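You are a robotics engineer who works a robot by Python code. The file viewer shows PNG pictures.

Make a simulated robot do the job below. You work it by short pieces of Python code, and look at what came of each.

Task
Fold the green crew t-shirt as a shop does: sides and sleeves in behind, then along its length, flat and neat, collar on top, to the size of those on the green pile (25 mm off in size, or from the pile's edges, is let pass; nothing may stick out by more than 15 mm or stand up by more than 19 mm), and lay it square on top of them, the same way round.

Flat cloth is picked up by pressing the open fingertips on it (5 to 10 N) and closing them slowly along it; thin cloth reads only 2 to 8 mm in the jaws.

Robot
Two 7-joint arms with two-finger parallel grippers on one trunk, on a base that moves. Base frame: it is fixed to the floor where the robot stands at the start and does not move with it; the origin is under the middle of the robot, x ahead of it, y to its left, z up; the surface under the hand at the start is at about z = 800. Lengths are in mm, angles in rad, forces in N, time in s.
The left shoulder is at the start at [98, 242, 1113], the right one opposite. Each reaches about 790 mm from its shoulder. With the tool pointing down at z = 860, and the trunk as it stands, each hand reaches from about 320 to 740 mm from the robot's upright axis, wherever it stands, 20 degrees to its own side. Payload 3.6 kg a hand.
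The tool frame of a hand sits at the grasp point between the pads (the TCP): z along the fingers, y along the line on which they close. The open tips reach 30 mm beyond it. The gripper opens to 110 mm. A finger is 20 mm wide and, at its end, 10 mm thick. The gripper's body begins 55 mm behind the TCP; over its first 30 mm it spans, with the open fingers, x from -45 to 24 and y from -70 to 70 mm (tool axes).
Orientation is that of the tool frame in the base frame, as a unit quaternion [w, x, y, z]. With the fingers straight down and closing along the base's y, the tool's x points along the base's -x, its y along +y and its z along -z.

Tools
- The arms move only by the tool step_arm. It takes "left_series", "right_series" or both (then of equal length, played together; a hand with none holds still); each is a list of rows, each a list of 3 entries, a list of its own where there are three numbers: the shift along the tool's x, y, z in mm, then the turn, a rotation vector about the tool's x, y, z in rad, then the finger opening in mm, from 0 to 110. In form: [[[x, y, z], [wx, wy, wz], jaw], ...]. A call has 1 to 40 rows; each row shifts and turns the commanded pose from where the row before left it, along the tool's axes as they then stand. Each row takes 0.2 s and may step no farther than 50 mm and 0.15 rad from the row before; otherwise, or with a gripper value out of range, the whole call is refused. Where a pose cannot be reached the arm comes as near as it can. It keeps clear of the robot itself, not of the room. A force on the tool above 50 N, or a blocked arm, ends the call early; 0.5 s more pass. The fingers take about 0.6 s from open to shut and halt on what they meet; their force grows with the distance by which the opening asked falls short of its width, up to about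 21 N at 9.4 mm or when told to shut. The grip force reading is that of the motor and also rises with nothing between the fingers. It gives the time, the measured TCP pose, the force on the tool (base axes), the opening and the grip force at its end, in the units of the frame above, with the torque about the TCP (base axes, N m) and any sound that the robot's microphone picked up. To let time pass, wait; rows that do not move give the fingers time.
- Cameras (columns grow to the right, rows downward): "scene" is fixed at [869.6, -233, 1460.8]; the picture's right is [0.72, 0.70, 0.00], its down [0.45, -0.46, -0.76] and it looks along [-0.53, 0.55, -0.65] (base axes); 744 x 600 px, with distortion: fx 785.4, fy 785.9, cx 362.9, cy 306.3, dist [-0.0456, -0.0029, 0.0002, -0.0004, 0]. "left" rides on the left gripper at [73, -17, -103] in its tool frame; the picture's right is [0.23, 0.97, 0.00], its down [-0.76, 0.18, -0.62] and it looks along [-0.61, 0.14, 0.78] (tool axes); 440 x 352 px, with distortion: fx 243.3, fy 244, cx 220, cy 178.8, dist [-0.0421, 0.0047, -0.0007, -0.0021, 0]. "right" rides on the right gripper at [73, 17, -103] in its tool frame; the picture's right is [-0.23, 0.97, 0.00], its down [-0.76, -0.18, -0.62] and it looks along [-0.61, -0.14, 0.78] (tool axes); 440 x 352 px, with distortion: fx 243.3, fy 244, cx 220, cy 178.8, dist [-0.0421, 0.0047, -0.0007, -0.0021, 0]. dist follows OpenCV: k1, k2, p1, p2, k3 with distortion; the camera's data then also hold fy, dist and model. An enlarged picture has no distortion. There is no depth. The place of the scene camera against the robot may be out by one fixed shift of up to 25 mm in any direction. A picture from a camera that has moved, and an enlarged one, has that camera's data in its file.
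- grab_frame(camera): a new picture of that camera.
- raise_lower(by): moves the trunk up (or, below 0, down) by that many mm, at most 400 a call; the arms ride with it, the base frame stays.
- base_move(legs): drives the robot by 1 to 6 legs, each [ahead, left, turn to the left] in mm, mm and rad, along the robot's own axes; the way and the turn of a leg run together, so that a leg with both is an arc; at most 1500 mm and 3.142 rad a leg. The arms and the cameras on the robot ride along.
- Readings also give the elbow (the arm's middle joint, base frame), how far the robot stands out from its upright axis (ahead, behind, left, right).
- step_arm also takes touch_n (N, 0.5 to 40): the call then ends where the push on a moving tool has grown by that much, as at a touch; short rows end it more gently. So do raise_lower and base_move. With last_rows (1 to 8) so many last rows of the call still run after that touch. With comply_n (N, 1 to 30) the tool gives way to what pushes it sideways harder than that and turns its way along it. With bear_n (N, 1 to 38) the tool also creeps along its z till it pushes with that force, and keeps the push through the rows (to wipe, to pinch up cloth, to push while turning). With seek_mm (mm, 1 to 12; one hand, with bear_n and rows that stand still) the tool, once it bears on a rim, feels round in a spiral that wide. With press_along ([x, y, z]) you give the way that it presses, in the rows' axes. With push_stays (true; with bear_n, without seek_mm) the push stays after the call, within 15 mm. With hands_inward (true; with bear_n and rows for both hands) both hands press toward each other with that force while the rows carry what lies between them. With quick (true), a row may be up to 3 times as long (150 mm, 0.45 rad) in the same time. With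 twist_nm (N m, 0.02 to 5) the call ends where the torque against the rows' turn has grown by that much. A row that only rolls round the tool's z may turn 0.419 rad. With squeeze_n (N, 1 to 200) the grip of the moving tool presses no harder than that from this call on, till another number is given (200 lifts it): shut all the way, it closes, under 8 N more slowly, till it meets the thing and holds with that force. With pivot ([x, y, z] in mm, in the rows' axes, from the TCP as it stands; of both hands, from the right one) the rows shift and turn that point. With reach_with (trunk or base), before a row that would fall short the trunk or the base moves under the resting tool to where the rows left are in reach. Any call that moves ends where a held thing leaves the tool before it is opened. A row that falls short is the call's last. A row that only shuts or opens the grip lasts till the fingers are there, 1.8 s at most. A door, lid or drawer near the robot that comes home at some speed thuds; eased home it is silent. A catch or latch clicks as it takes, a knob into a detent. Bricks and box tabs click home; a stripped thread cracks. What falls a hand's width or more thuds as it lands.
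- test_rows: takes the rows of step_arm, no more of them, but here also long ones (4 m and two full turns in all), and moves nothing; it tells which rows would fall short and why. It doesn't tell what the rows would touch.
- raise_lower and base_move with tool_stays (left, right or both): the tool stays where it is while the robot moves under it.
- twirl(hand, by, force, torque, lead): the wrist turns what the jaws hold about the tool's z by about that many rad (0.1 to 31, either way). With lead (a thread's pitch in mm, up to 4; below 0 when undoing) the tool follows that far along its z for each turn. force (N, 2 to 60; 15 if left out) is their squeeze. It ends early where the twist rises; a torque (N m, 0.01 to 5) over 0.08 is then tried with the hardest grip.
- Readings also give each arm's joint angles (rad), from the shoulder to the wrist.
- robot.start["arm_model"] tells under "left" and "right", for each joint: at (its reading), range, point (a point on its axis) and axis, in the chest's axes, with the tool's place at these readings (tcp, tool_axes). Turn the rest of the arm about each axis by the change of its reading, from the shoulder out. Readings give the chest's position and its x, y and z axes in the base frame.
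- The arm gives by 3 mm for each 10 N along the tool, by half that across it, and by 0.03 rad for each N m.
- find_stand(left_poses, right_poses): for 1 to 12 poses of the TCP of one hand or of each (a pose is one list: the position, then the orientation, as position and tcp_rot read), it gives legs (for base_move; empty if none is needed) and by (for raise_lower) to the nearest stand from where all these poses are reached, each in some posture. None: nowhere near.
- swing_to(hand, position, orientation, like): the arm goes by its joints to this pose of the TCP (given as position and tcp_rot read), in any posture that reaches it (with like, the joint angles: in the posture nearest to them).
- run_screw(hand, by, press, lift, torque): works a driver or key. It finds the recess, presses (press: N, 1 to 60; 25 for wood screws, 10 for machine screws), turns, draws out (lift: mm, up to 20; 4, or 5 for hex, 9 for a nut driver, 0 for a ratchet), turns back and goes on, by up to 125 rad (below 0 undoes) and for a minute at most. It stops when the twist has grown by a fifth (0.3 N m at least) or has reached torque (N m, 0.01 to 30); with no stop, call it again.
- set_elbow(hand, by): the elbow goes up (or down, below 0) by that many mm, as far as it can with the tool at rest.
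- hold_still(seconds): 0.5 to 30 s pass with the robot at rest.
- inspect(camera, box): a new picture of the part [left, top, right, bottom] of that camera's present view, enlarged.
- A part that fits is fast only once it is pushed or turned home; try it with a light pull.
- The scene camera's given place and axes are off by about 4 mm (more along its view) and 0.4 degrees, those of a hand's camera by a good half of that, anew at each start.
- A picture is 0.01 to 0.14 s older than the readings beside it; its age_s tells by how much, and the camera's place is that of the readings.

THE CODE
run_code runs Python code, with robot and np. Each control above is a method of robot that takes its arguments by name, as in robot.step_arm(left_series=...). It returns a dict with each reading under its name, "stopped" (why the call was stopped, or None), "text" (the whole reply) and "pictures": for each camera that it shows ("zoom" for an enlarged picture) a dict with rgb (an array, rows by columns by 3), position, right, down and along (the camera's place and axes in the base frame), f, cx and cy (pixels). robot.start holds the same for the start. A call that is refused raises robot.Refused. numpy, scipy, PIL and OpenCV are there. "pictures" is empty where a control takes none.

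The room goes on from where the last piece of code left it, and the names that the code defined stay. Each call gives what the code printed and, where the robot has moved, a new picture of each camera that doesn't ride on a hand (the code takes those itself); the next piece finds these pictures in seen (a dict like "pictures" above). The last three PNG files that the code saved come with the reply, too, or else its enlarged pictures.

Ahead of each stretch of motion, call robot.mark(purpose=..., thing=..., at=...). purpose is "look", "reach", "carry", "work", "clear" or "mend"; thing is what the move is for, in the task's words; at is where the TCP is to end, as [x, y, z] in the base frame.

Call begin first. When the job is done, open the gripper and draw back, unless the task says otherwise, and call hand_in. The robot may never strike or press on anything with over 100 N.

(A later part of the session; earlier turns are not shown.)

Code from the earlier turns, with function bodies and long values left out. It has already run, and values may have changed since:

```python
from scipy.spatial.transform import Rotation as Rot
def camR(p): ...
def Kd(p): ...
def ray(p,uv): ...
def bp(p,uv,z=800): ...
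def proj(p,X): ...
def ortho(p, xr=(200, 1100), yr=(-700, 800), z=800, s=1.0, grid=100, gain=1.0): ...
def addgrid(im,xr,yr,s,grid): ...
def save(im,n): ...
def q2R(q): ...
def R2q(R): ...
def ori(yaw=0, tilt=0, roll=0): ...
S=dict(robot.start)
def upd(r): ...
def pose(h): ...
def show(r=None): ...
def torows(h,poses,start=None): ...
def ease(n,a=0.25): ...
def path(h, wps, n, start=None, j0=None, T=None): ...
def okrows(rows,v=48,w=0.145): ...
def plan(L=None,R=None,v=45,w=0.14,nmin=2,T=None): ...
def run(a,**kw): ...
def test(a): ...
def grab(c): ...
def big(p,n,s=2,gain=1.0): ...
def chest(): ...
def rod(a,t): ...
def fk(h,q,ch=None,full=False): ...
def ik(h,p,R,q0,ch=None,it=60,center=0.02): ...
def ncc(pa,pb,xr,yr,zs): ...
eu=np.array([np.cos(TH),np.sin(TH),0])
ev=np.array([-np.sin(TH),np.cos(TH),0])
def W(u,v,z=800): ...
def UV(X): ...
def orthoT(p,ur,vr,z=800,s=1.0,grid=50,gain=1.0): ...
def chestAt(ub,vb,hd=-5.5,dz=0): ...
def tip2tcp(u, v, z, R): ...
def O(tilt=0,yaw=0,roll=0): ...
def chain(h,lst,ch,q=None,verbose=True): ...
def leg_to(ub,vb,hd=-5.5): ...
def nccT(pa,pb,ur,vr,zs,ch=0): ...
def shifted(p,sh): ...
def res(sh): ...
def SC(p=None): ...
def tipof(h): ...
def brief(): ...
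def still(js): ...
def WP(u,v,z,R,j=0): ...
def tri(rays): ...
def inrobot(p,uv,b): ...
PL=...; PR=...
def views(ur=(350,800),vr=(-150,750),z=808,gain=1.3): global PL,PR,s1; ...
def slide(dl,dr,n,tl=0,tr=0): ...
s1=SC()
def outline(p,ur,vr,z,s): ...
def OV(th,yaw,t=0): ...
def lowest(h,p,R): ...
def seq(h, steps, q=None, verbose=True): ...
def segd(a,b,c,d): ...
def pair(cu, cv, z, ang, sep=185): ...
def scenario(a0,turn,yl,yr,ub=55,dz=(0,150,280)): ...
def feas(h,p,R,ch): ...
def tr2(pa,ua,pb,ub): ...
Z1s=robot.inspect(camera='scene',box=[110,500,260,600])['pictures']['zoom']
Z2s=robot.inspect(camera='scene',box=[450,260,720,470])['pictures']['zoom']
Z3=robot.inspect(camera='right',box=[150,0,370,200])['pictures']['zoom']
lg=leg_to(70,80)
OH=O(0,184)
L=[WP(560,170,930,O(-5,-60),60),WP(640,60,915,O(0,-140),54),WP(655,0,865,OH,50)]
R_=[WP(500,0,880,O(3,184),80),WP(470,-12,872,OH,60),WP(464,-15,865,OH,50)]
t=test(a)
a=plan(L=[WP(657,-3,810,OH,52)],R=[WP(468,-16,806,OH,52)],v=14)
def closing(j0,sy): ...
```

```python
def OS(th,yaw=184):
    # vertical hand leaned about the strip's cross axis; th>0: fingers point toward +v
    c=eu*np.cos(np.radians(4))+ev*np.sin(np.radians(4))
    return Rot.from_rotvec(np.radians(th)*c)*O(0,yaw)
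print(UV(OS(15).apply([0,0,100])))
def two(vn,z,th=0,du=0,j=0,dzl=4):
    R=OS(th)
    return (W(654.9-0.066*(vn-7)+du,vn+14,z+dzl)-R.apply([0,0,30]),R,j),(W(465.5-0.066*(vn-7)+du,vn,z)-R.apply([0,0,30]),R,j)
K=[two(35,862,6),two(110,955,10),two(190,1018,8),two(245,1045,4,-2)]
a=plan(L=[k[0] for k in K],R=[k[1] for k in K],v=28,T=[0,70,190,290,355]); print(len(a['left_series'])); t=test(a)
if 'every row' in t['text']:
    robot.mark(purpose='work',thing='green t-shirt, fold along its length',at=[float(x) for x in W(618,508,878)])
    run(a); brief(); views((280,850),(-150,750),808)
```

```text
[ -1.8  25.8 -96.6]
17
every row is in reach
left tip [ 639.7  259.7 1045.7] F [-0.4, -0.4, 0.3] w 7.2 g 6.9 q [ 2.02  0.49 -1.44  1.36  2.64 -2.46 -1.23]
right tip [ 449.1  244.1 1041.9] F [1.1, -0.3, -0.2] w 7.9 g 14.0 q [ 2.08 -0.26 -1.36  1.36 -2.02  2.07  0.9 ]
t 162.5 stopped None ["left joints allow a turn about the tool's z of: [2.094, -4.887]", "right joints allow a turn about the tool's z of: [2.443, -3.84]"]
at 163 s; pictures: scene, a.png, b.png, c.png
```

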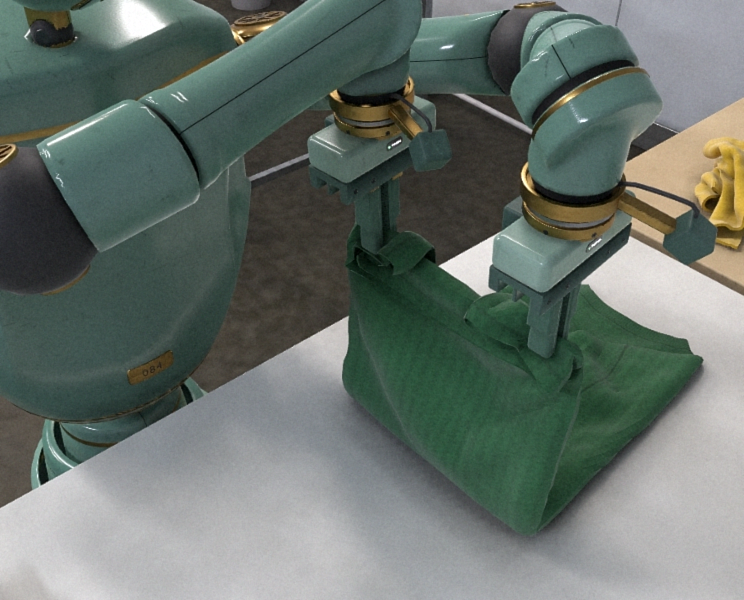

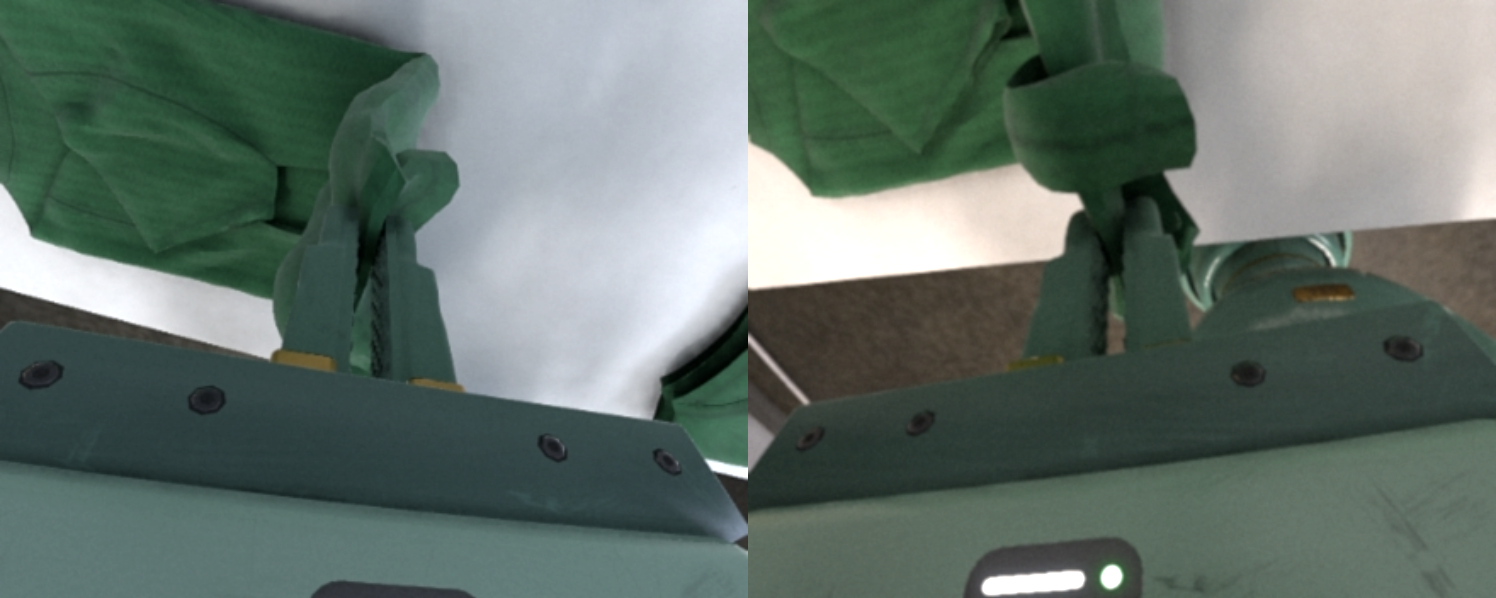

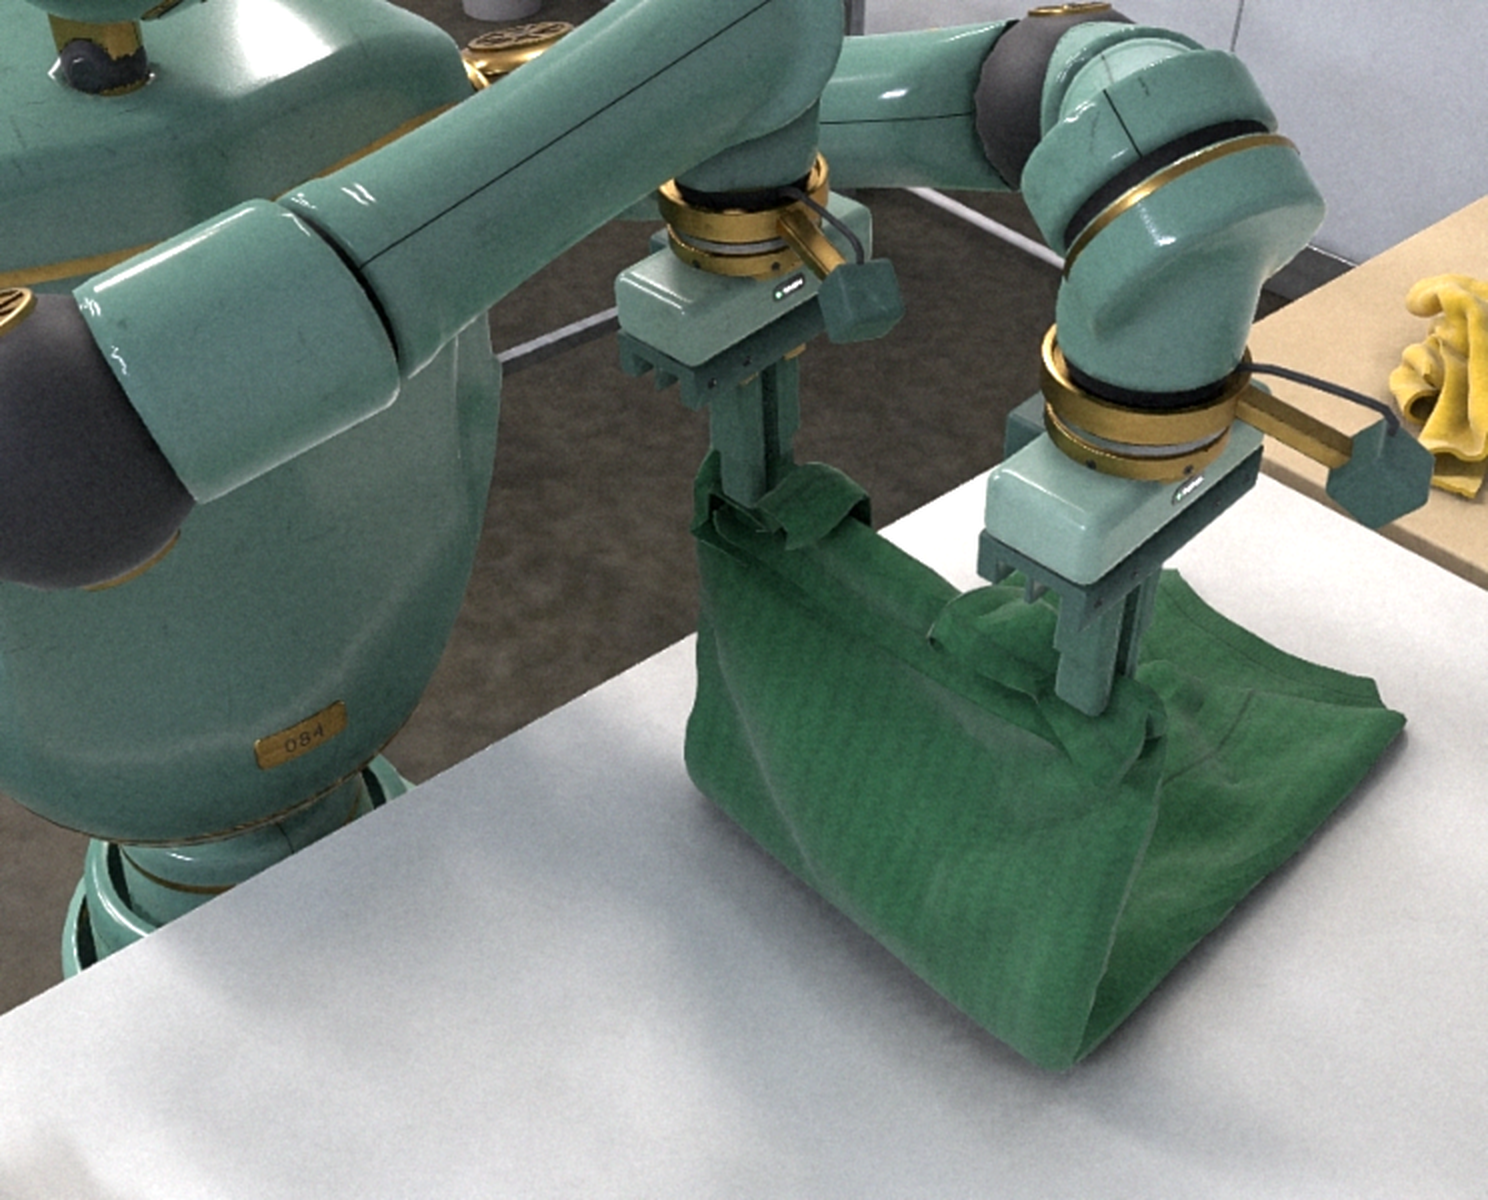

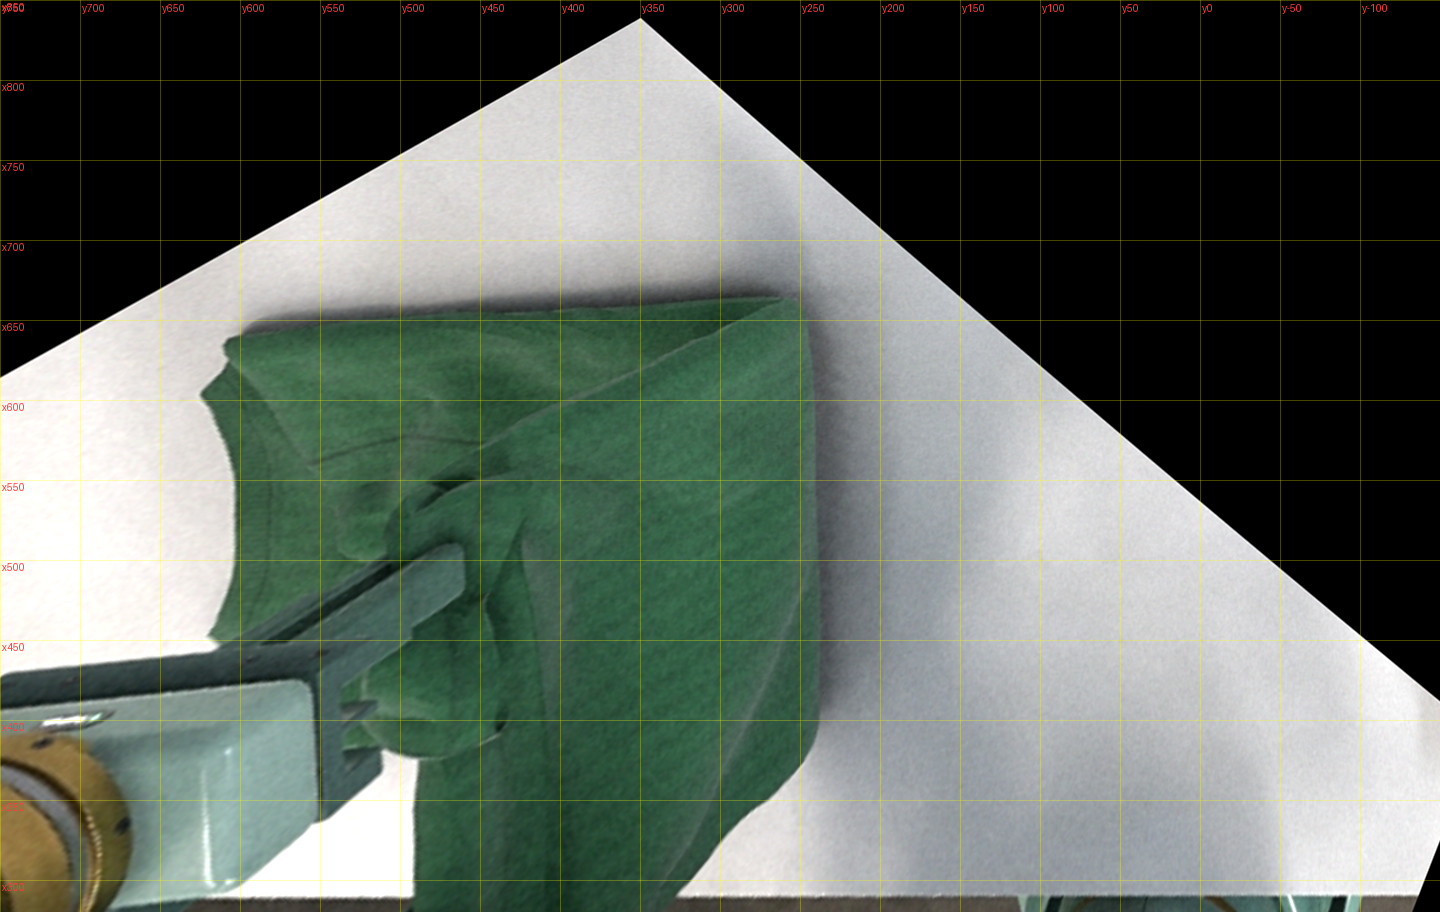

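```python
lg=leg_to(72,326); print(lg)
r=upd(robot.base_move(legs=[lg],tool_stays='both')); brief(); print(UV(np.r_[S['robot x, y, heading'][:2],0]),S['robot x, y, heading'])
K=[two(290,1040,0,-3),two(370,968,0,-4),two(450,888,0,-4)]
a=plan(L=[k[0] for k in K],R=[k[1] for k in K],v=24,T=[0,45,150,265]); print(len(a['left_series'])); t=test(a)
if 'every row' in t['text']:
    run(a); brief(); views((280,850),(150,750),815)
```

```text
[2.140782176660058, 247.3293177429444, -0.0009931088596881188]
left tip [ 640.9  254.9 1045.8] F [-0.4, -0.5, 0.2] w 7.4 g 7.6 q [ 2.06 -0.31 -1.43  0.57  2.53 -2.4  -1.27]
right tip [ 449.9  241.1 1042. ] F [0.5, -0.1, -0.3] w 7.9 g 14.2 q [ 2.01  0.53 -1.28  2.1  -1.94  2.16  0.82]
t 168.9 stopped None []
[ 73.  323.8   0. ] [103.7, 315.3, -0.097]
16
every row is in reach
left tip [620.9 464.  891.7] F [0.0, -0.5, 0.4] w 7.2 g 7.5 q [ 1.63  0.53 -1.35  1.6   2.17 -2.12 -1.29]
right tip [432.3 449.7 888.4] F [0.2, -0.5, 0.0] w 7.9 g 14.4 q [ 1.76 -0.17 -1.56  1.65 -2.22  1.93  1.11]
t 173.0 stopped None ["left joints allow a turn about the tool's z of: [2.094, -4.887]", "right joints allow a turn about the tool's z of: [2.269, -4.189]"]
at 173 s; pictures: scene, a.png, b.png, c.png
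```

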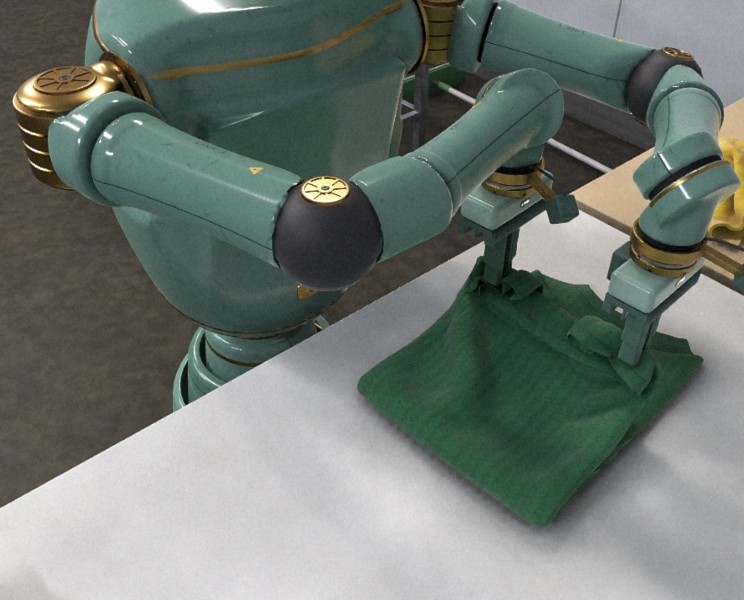

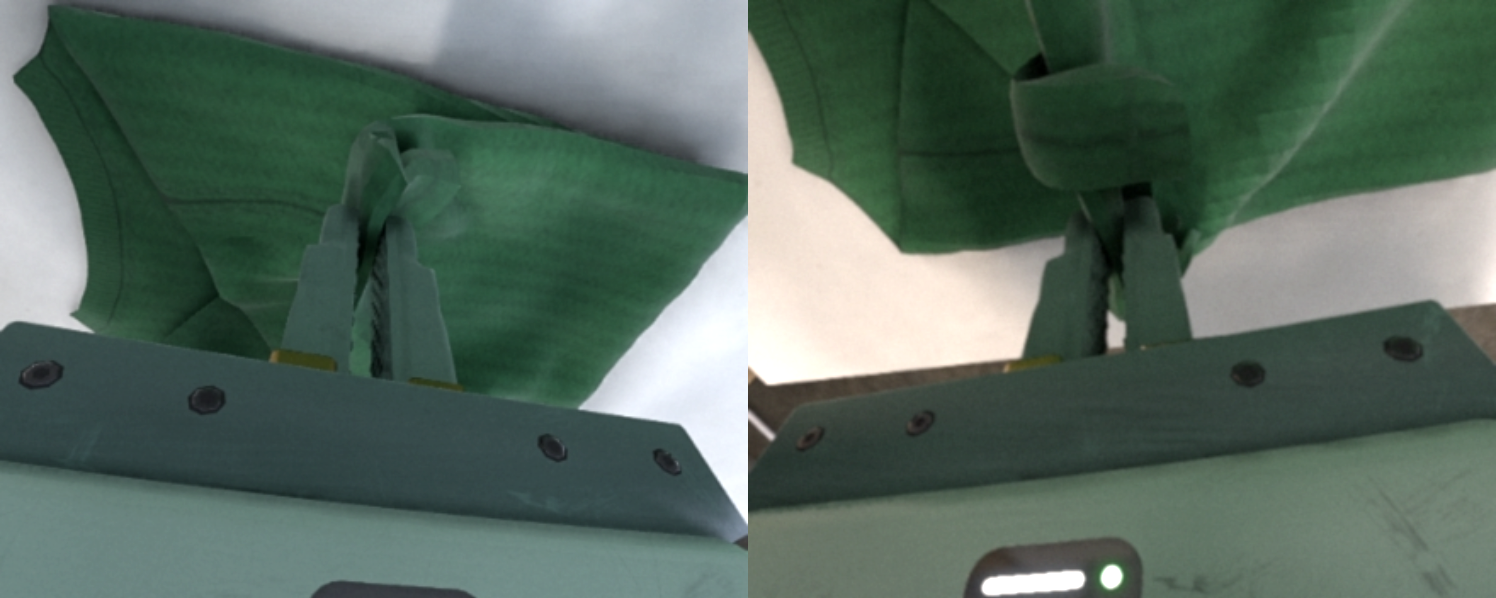

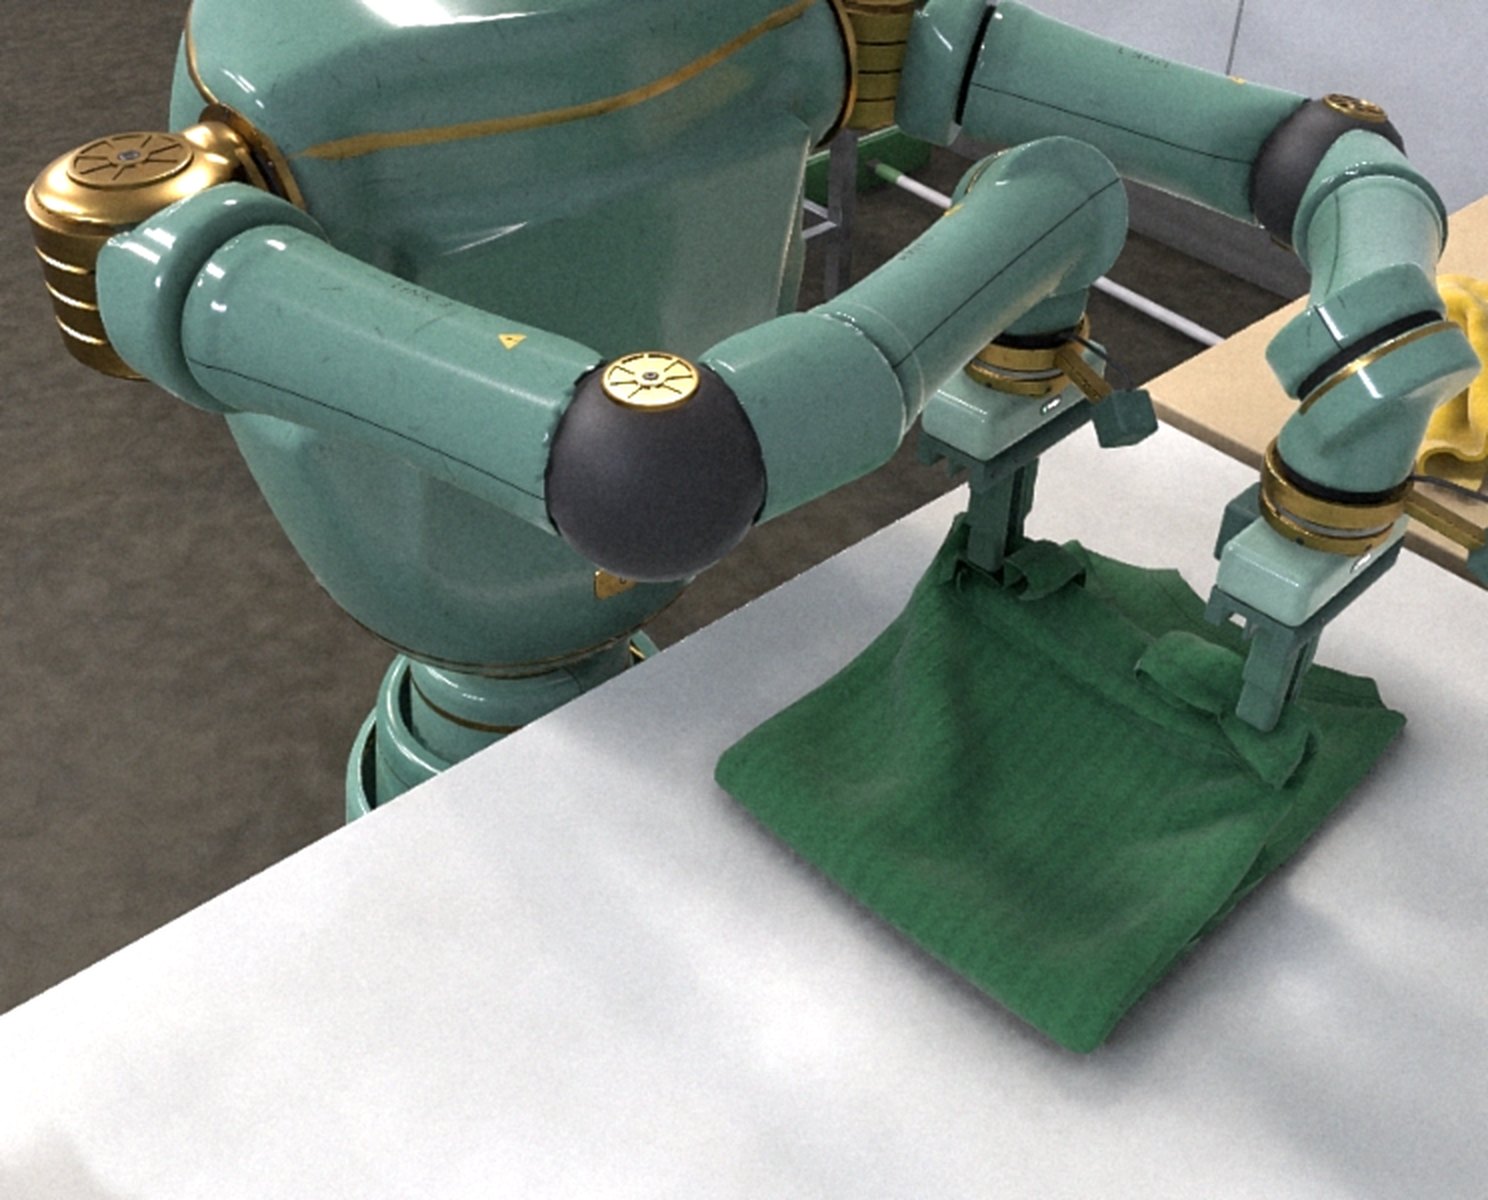

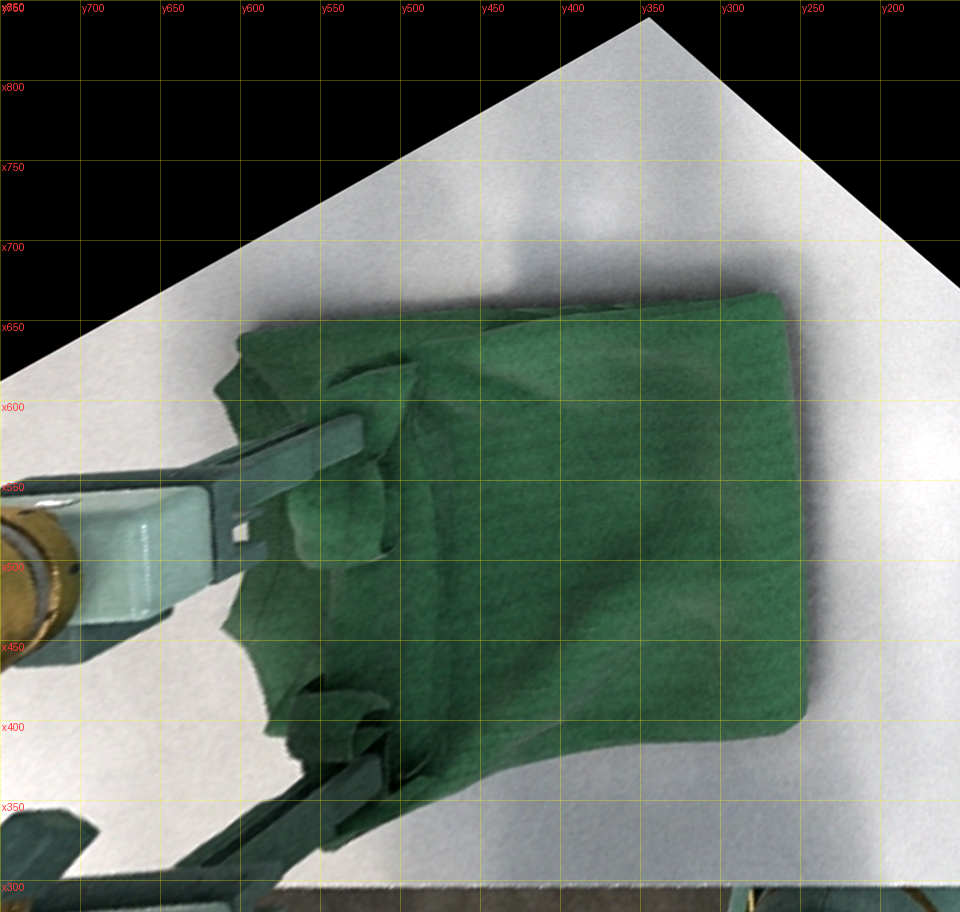

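```python
K=[two(466,912,0,-3),two(490,915,2,-2)]
a=plan(L=[k[0] for k in K],R=[k[1] for k in K],v=12,T=[0,1,2]); print(len(a['left_series'])); t=test(a)
if 'every row' in t['text']:
    run(a); brief(); views((280,850),(150,750),815)
```

```text
7
every row is in reach
left tip [621.7 504.5 919.1] F [-0.2, -0.1, 0.0] w 7.4 g 7.3 q [ 1.7   0.61 -1.37  1.62  2.27 -2.2  -1.3 ]
right tip [432.2 490.3 914.5] F [0.5, -0.4, 0.4] w 7.9 g 14.0 q [ 1.8  -0.28 -1.51  1.5  -2.19  1.94  1.08]
t 174.8 stopped None ["left joints allow a turn about the tool's z of: [2.094, -4.887]", "right joints allow a turn about the tool's z of: [2.269, -4.189]"]
at 175 s; pictures: scene, a.png, b.png, c.png
```

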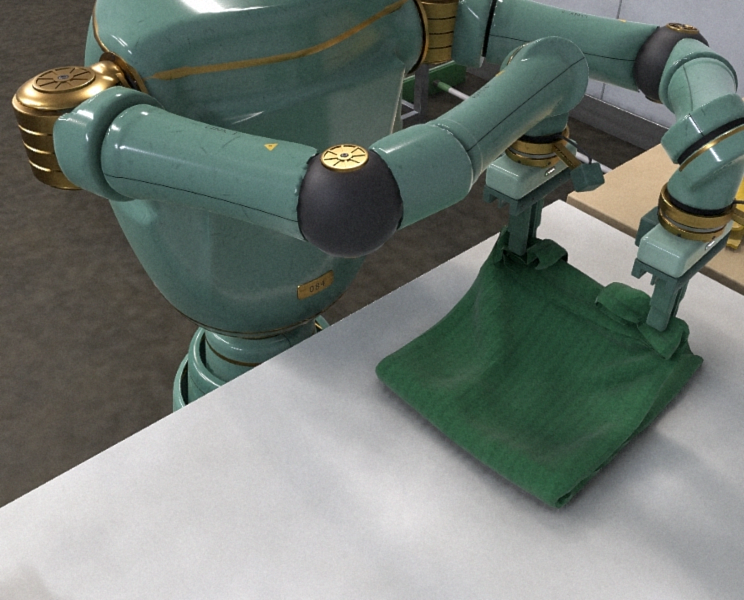

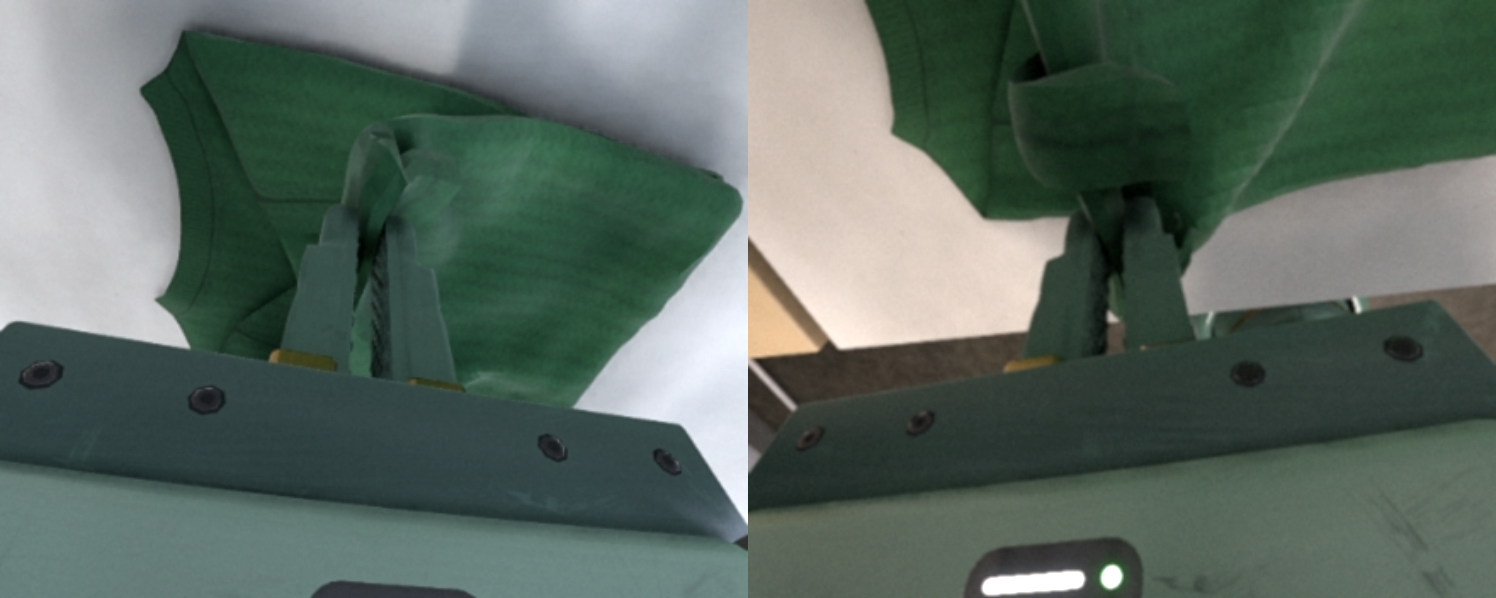

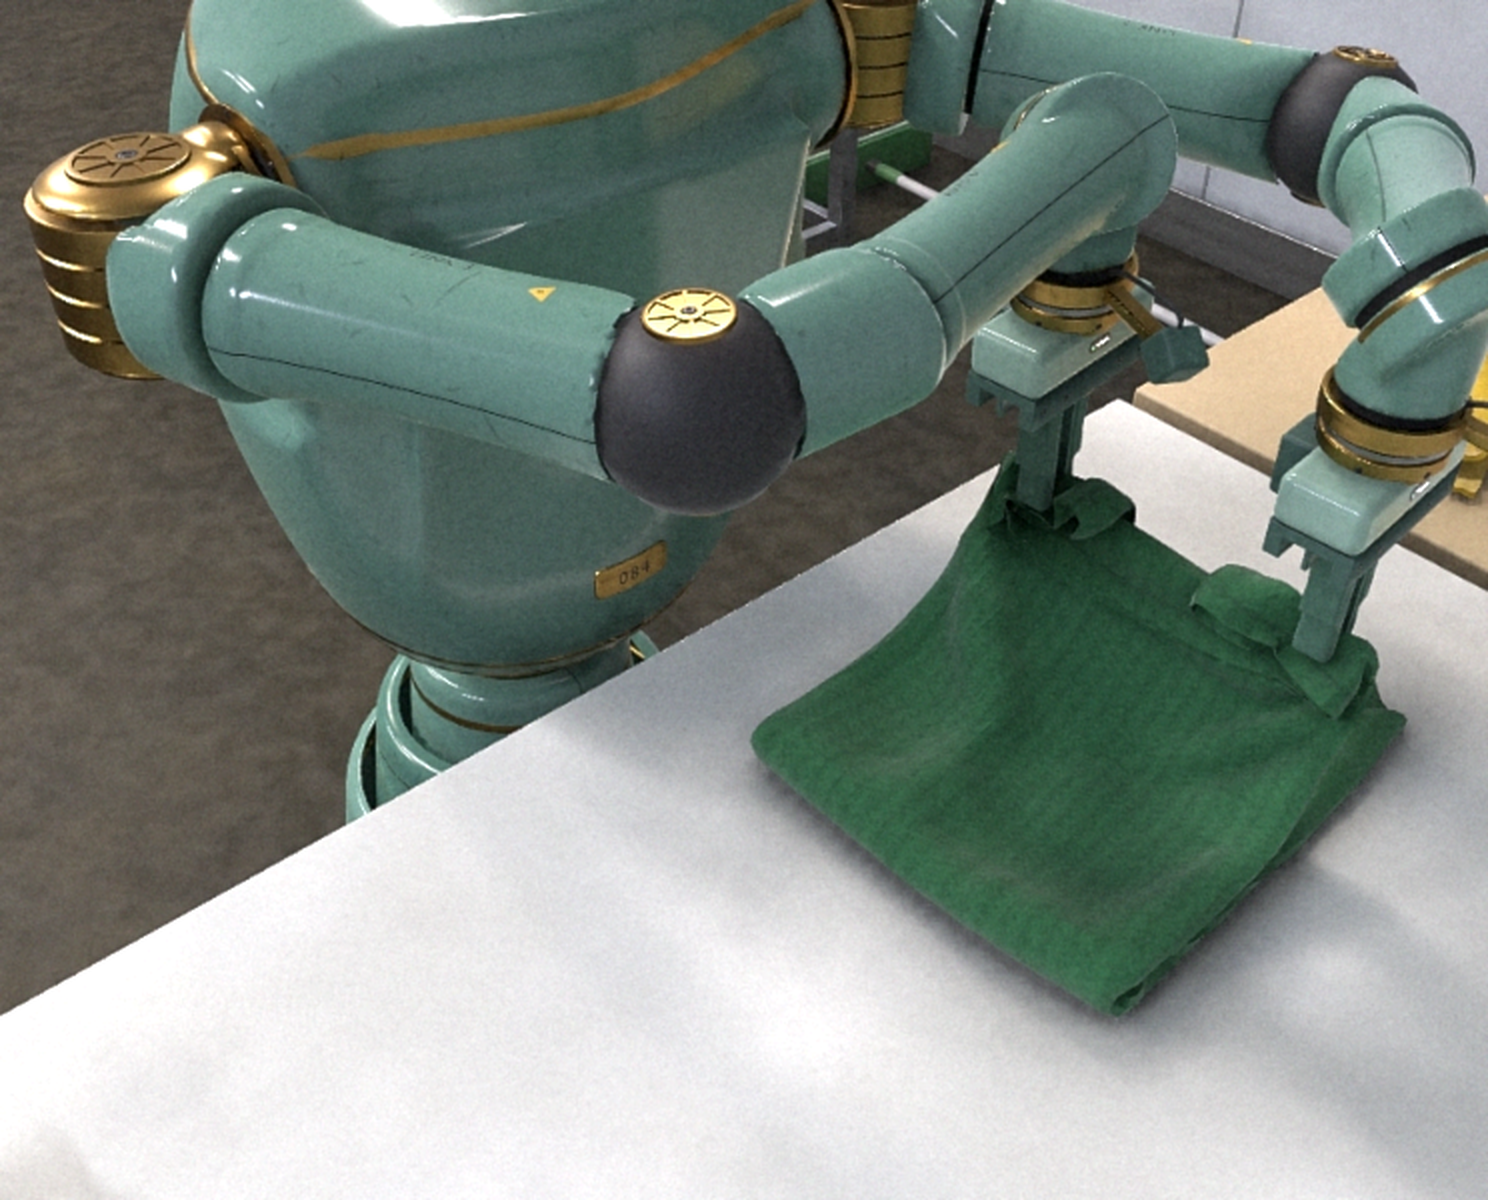

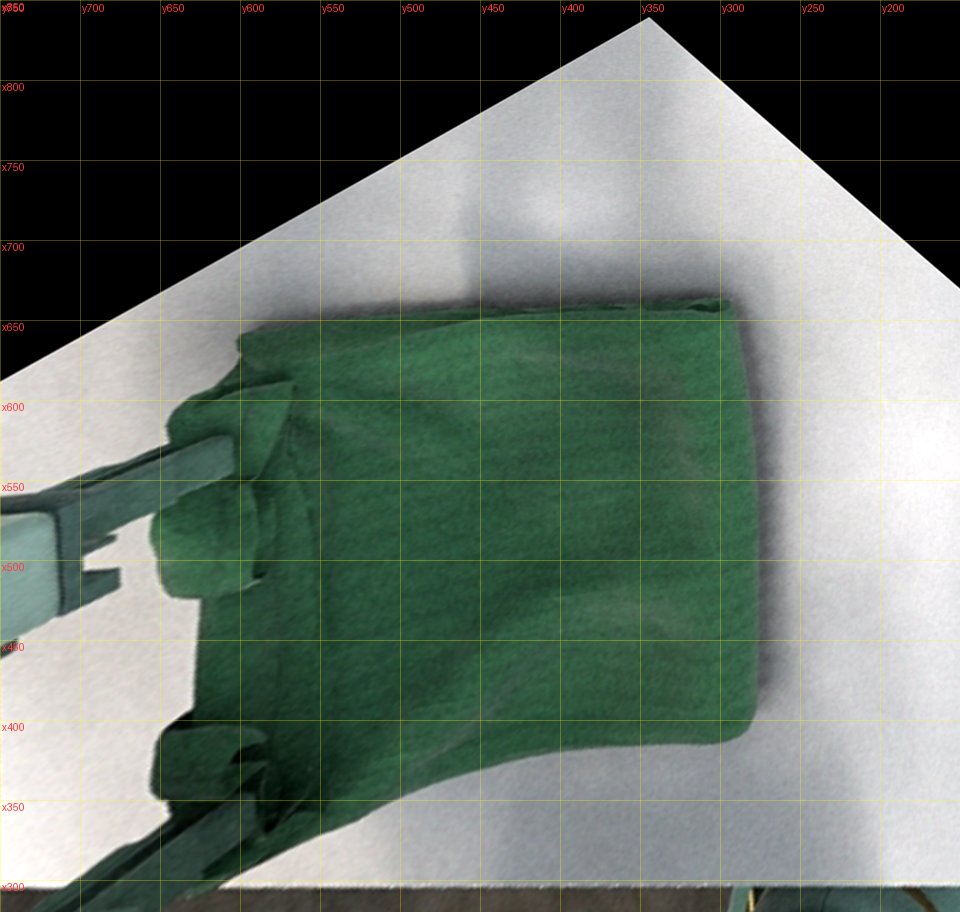

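```python
K=[two(496,880,3,-2),two(502,846,4,-2)]
a=plan(L=[k[0] for k in K],R=[k[1] for k in K],v=14,T=[0,1,2]); print(len(a['left_series'])); t=test(a)
if 'every row' in t['text']:
    run(a); brief(); views((280,850),(150,750),820)
    big(robot.inspect(camera='scene',box=[350,230,730,530])['pictures']['zoom'],'b.png',gain=1.4)
```

```text
7
every row is in reach
left tip [620.  515.7 850.4] F [-0.2, -0.2, 0.5] w 7.2 g 7.2 q [ 1.54  0.63 -1.36  1.63  2.06 -2.1  -1.37]
right tip [430.5 502.5 846.8] F [0.1, -0.1, 0.2] w 7.9 g 14.6 q [ 1.66 -0.29 -1.61  1.48 -2.27  1.8   1.14]
t 177.0 stopped None ["left joints allow a turn about the tool's z of: [1.92, -4.887]", "right joints allow a turn about the tool's z of: [2.094, -4.189]"]
at 177 s; pictures: scene, a.png, c.png, b.png
```

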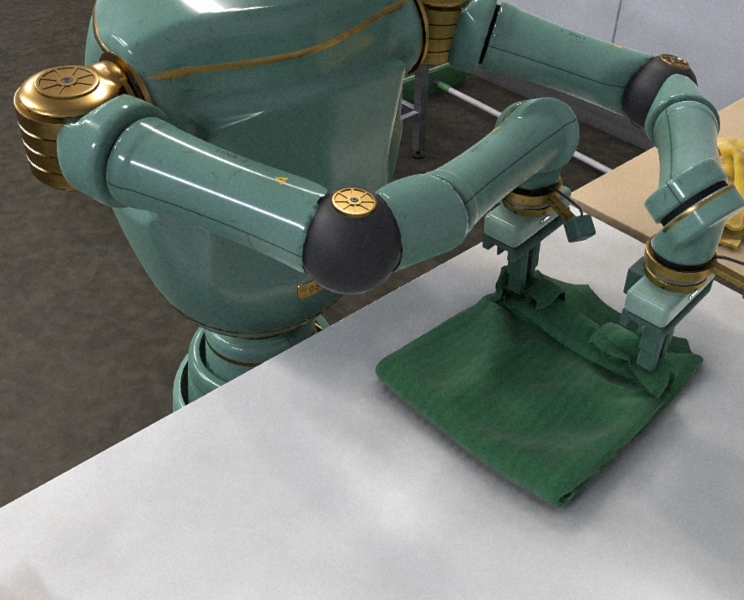

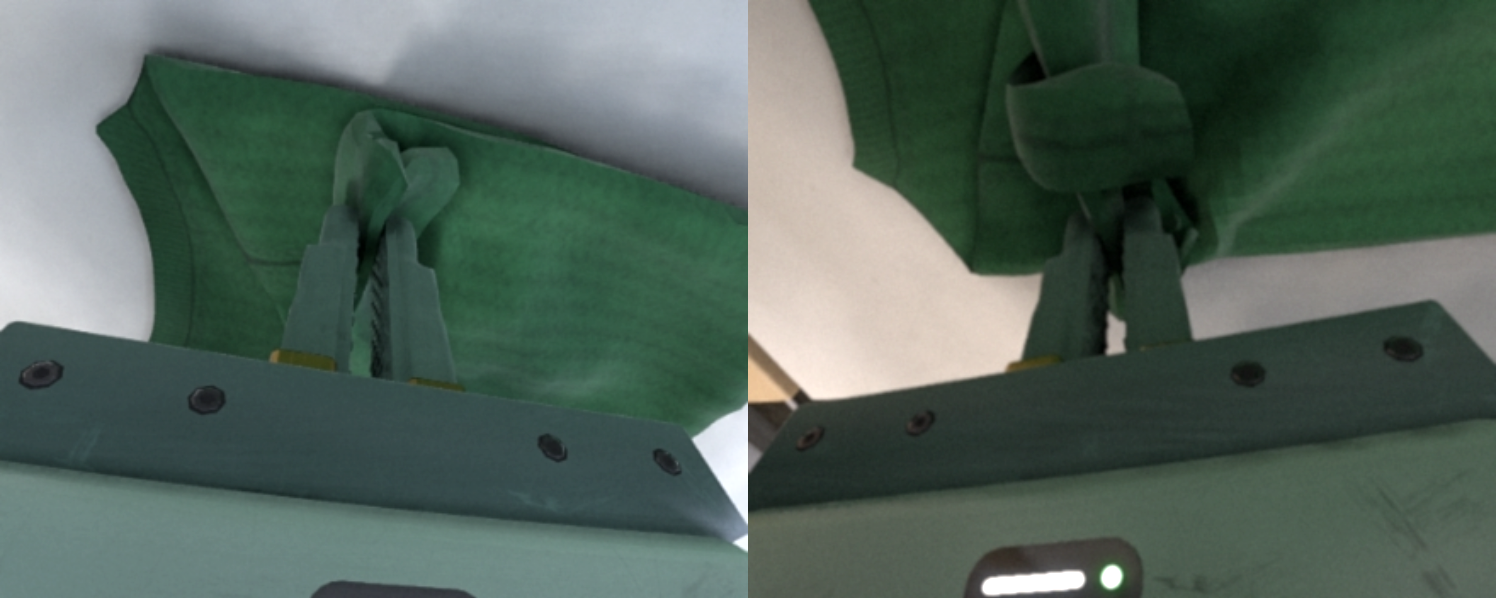

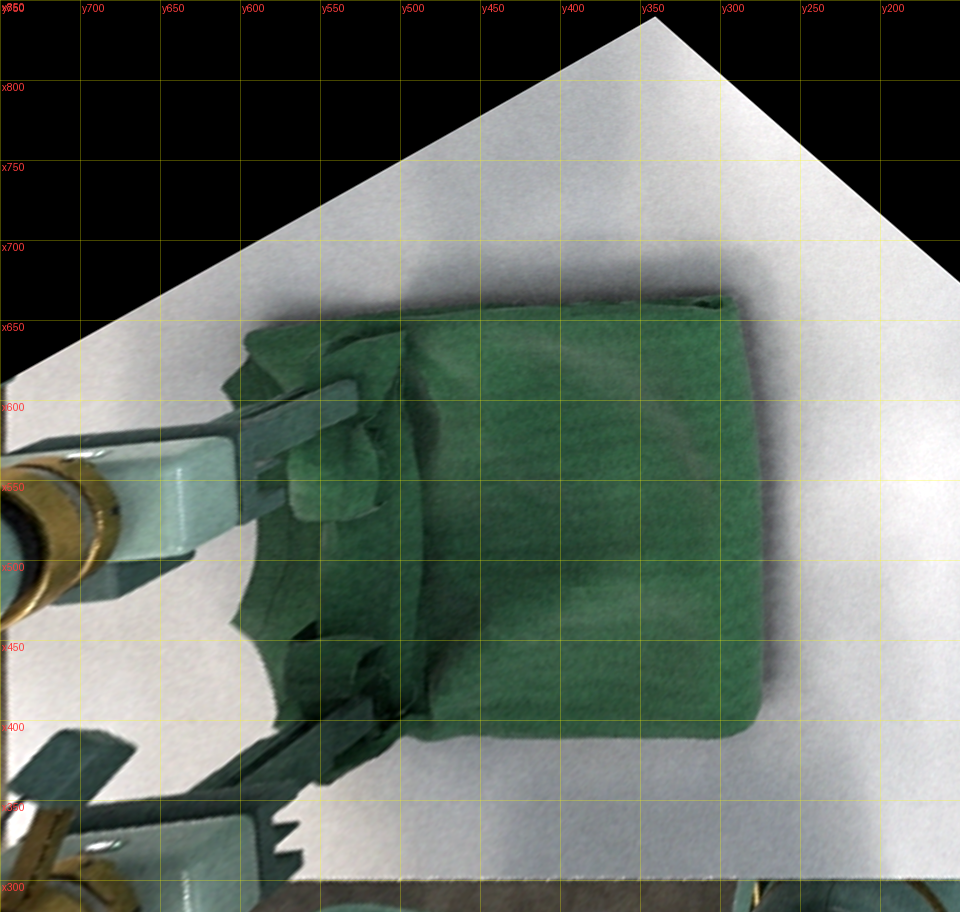

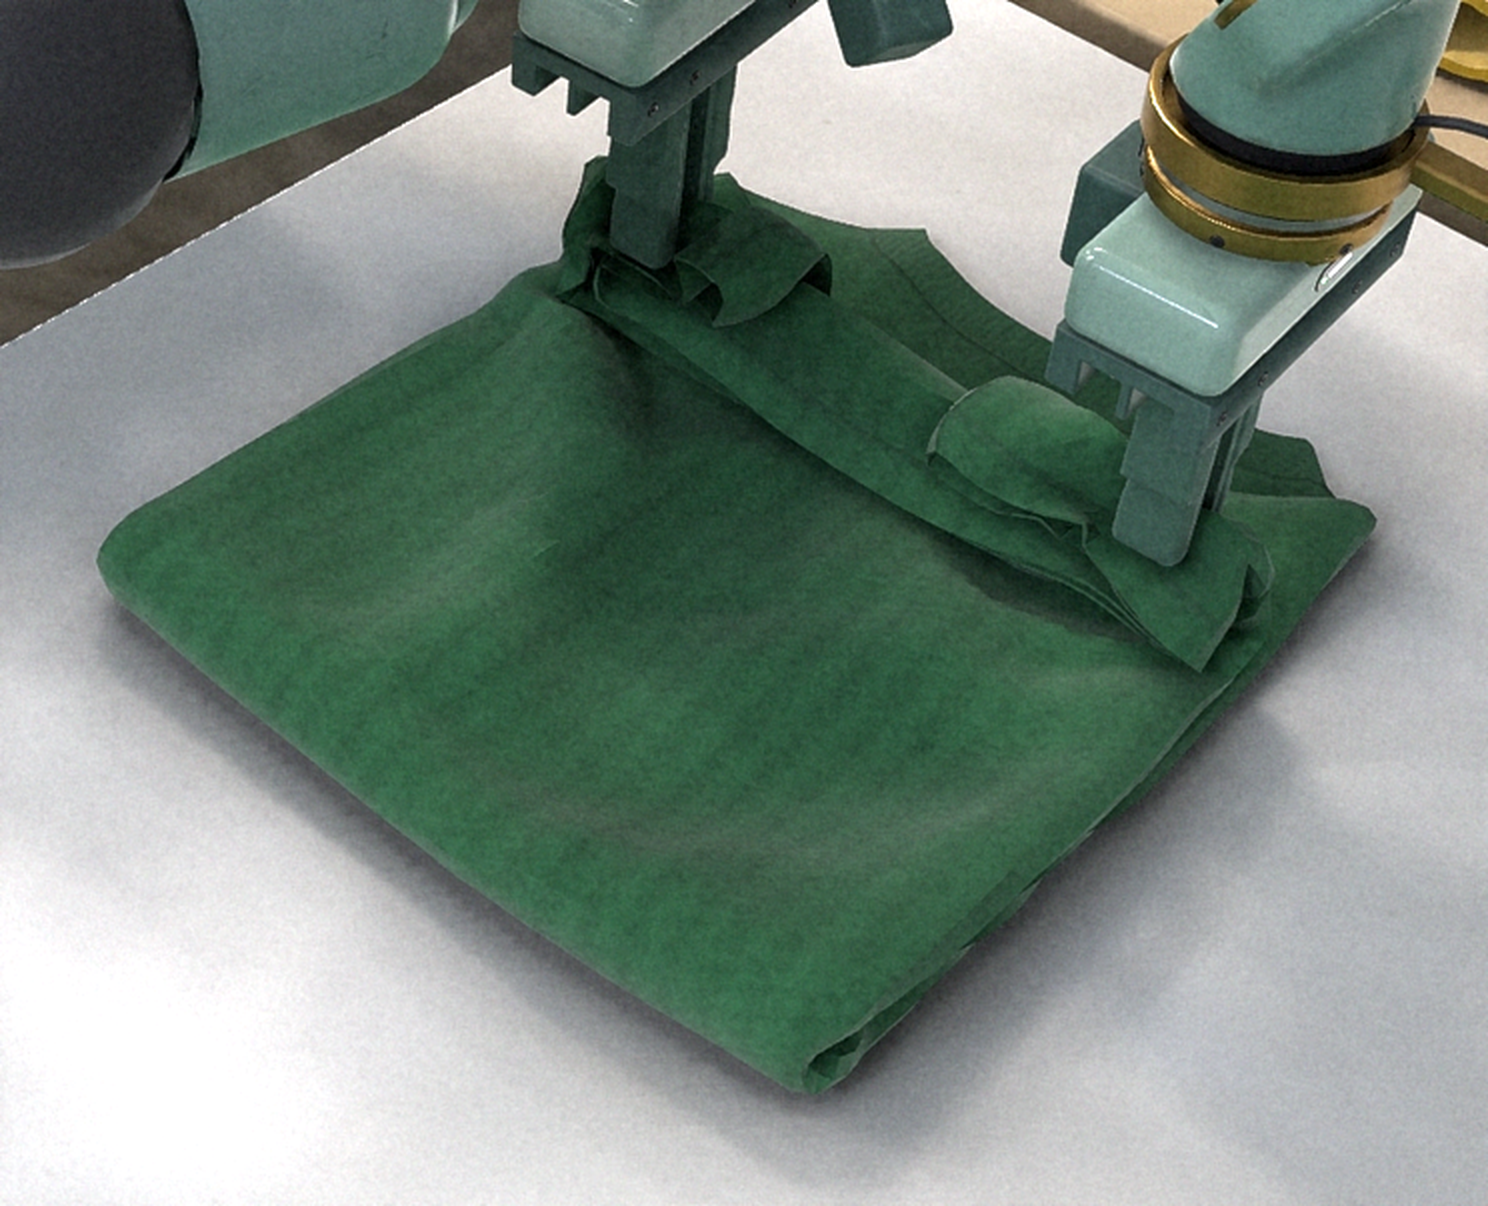

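```python
def fing(u,v,z,th,j,yaw=184,sy=1):
    R=OS(th,yaw); return (W(u,v,z)-R.apply([0,sy*(j/2+5),30]),R,j)
def twoF(vn,z,th,j,du=-2):
    return fing(654.9-0.066*(vn-7)+du-4,vn+14,z+4,th,j),fing(465.5-0.066*(vn-7)+du+4,vn,z,th,j)
K=[twoF(470,846,6,50),twoF(456,838,10,70),twoF(460,830,13,70),twoF(520,827,23,70),twoF(596,823,36,70),twoF(604,865,36,60)]
a=plan(L=[k[0] for k in K],R=[k[1] for k in K],v=13,w=0.08,T=[0,0.8,1.3,1.6,2.8,4.3,5]); print(len(a['left_series'])); t=test(a)
if 'every row' in t['text']:
    robot.mark(purpose='work',thing='green t-shirt, smooth the hem flat',at=[float(x) for x in K[-1][0][0]])
    run(a); brief(); views((280,850),(150,750),820)
    big(robot.inspect(camera='scene',box=[350,230,730,530])['pictures']['zoom'],'b.png',gain=1.4)
```

```text
27
every row is in reach
left tip [607.9 645.7 889.9] F [-0.1, -0.9, 1.5] w 60.5 g 0.0 q [ 1.85  0.66 -1.8   1.65  2.28 -2.51 -1.13]
right tip [426.6 632.8 885.6] F [0.1, -0.6, -0.6] w 60.7 g 0.0 q [ 1.4  -0.36 -1.4   1.39 -2.4   1.37  1.21]
t 183.3 stopped None ["left joints allow a turn about the tool's z of: [2.094, -4.538]", "right joints allow a turn about the tool's z of: [1.92, -4.363]"]
at 183 s; pictures: scene, a.png, c.png, b.png
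```

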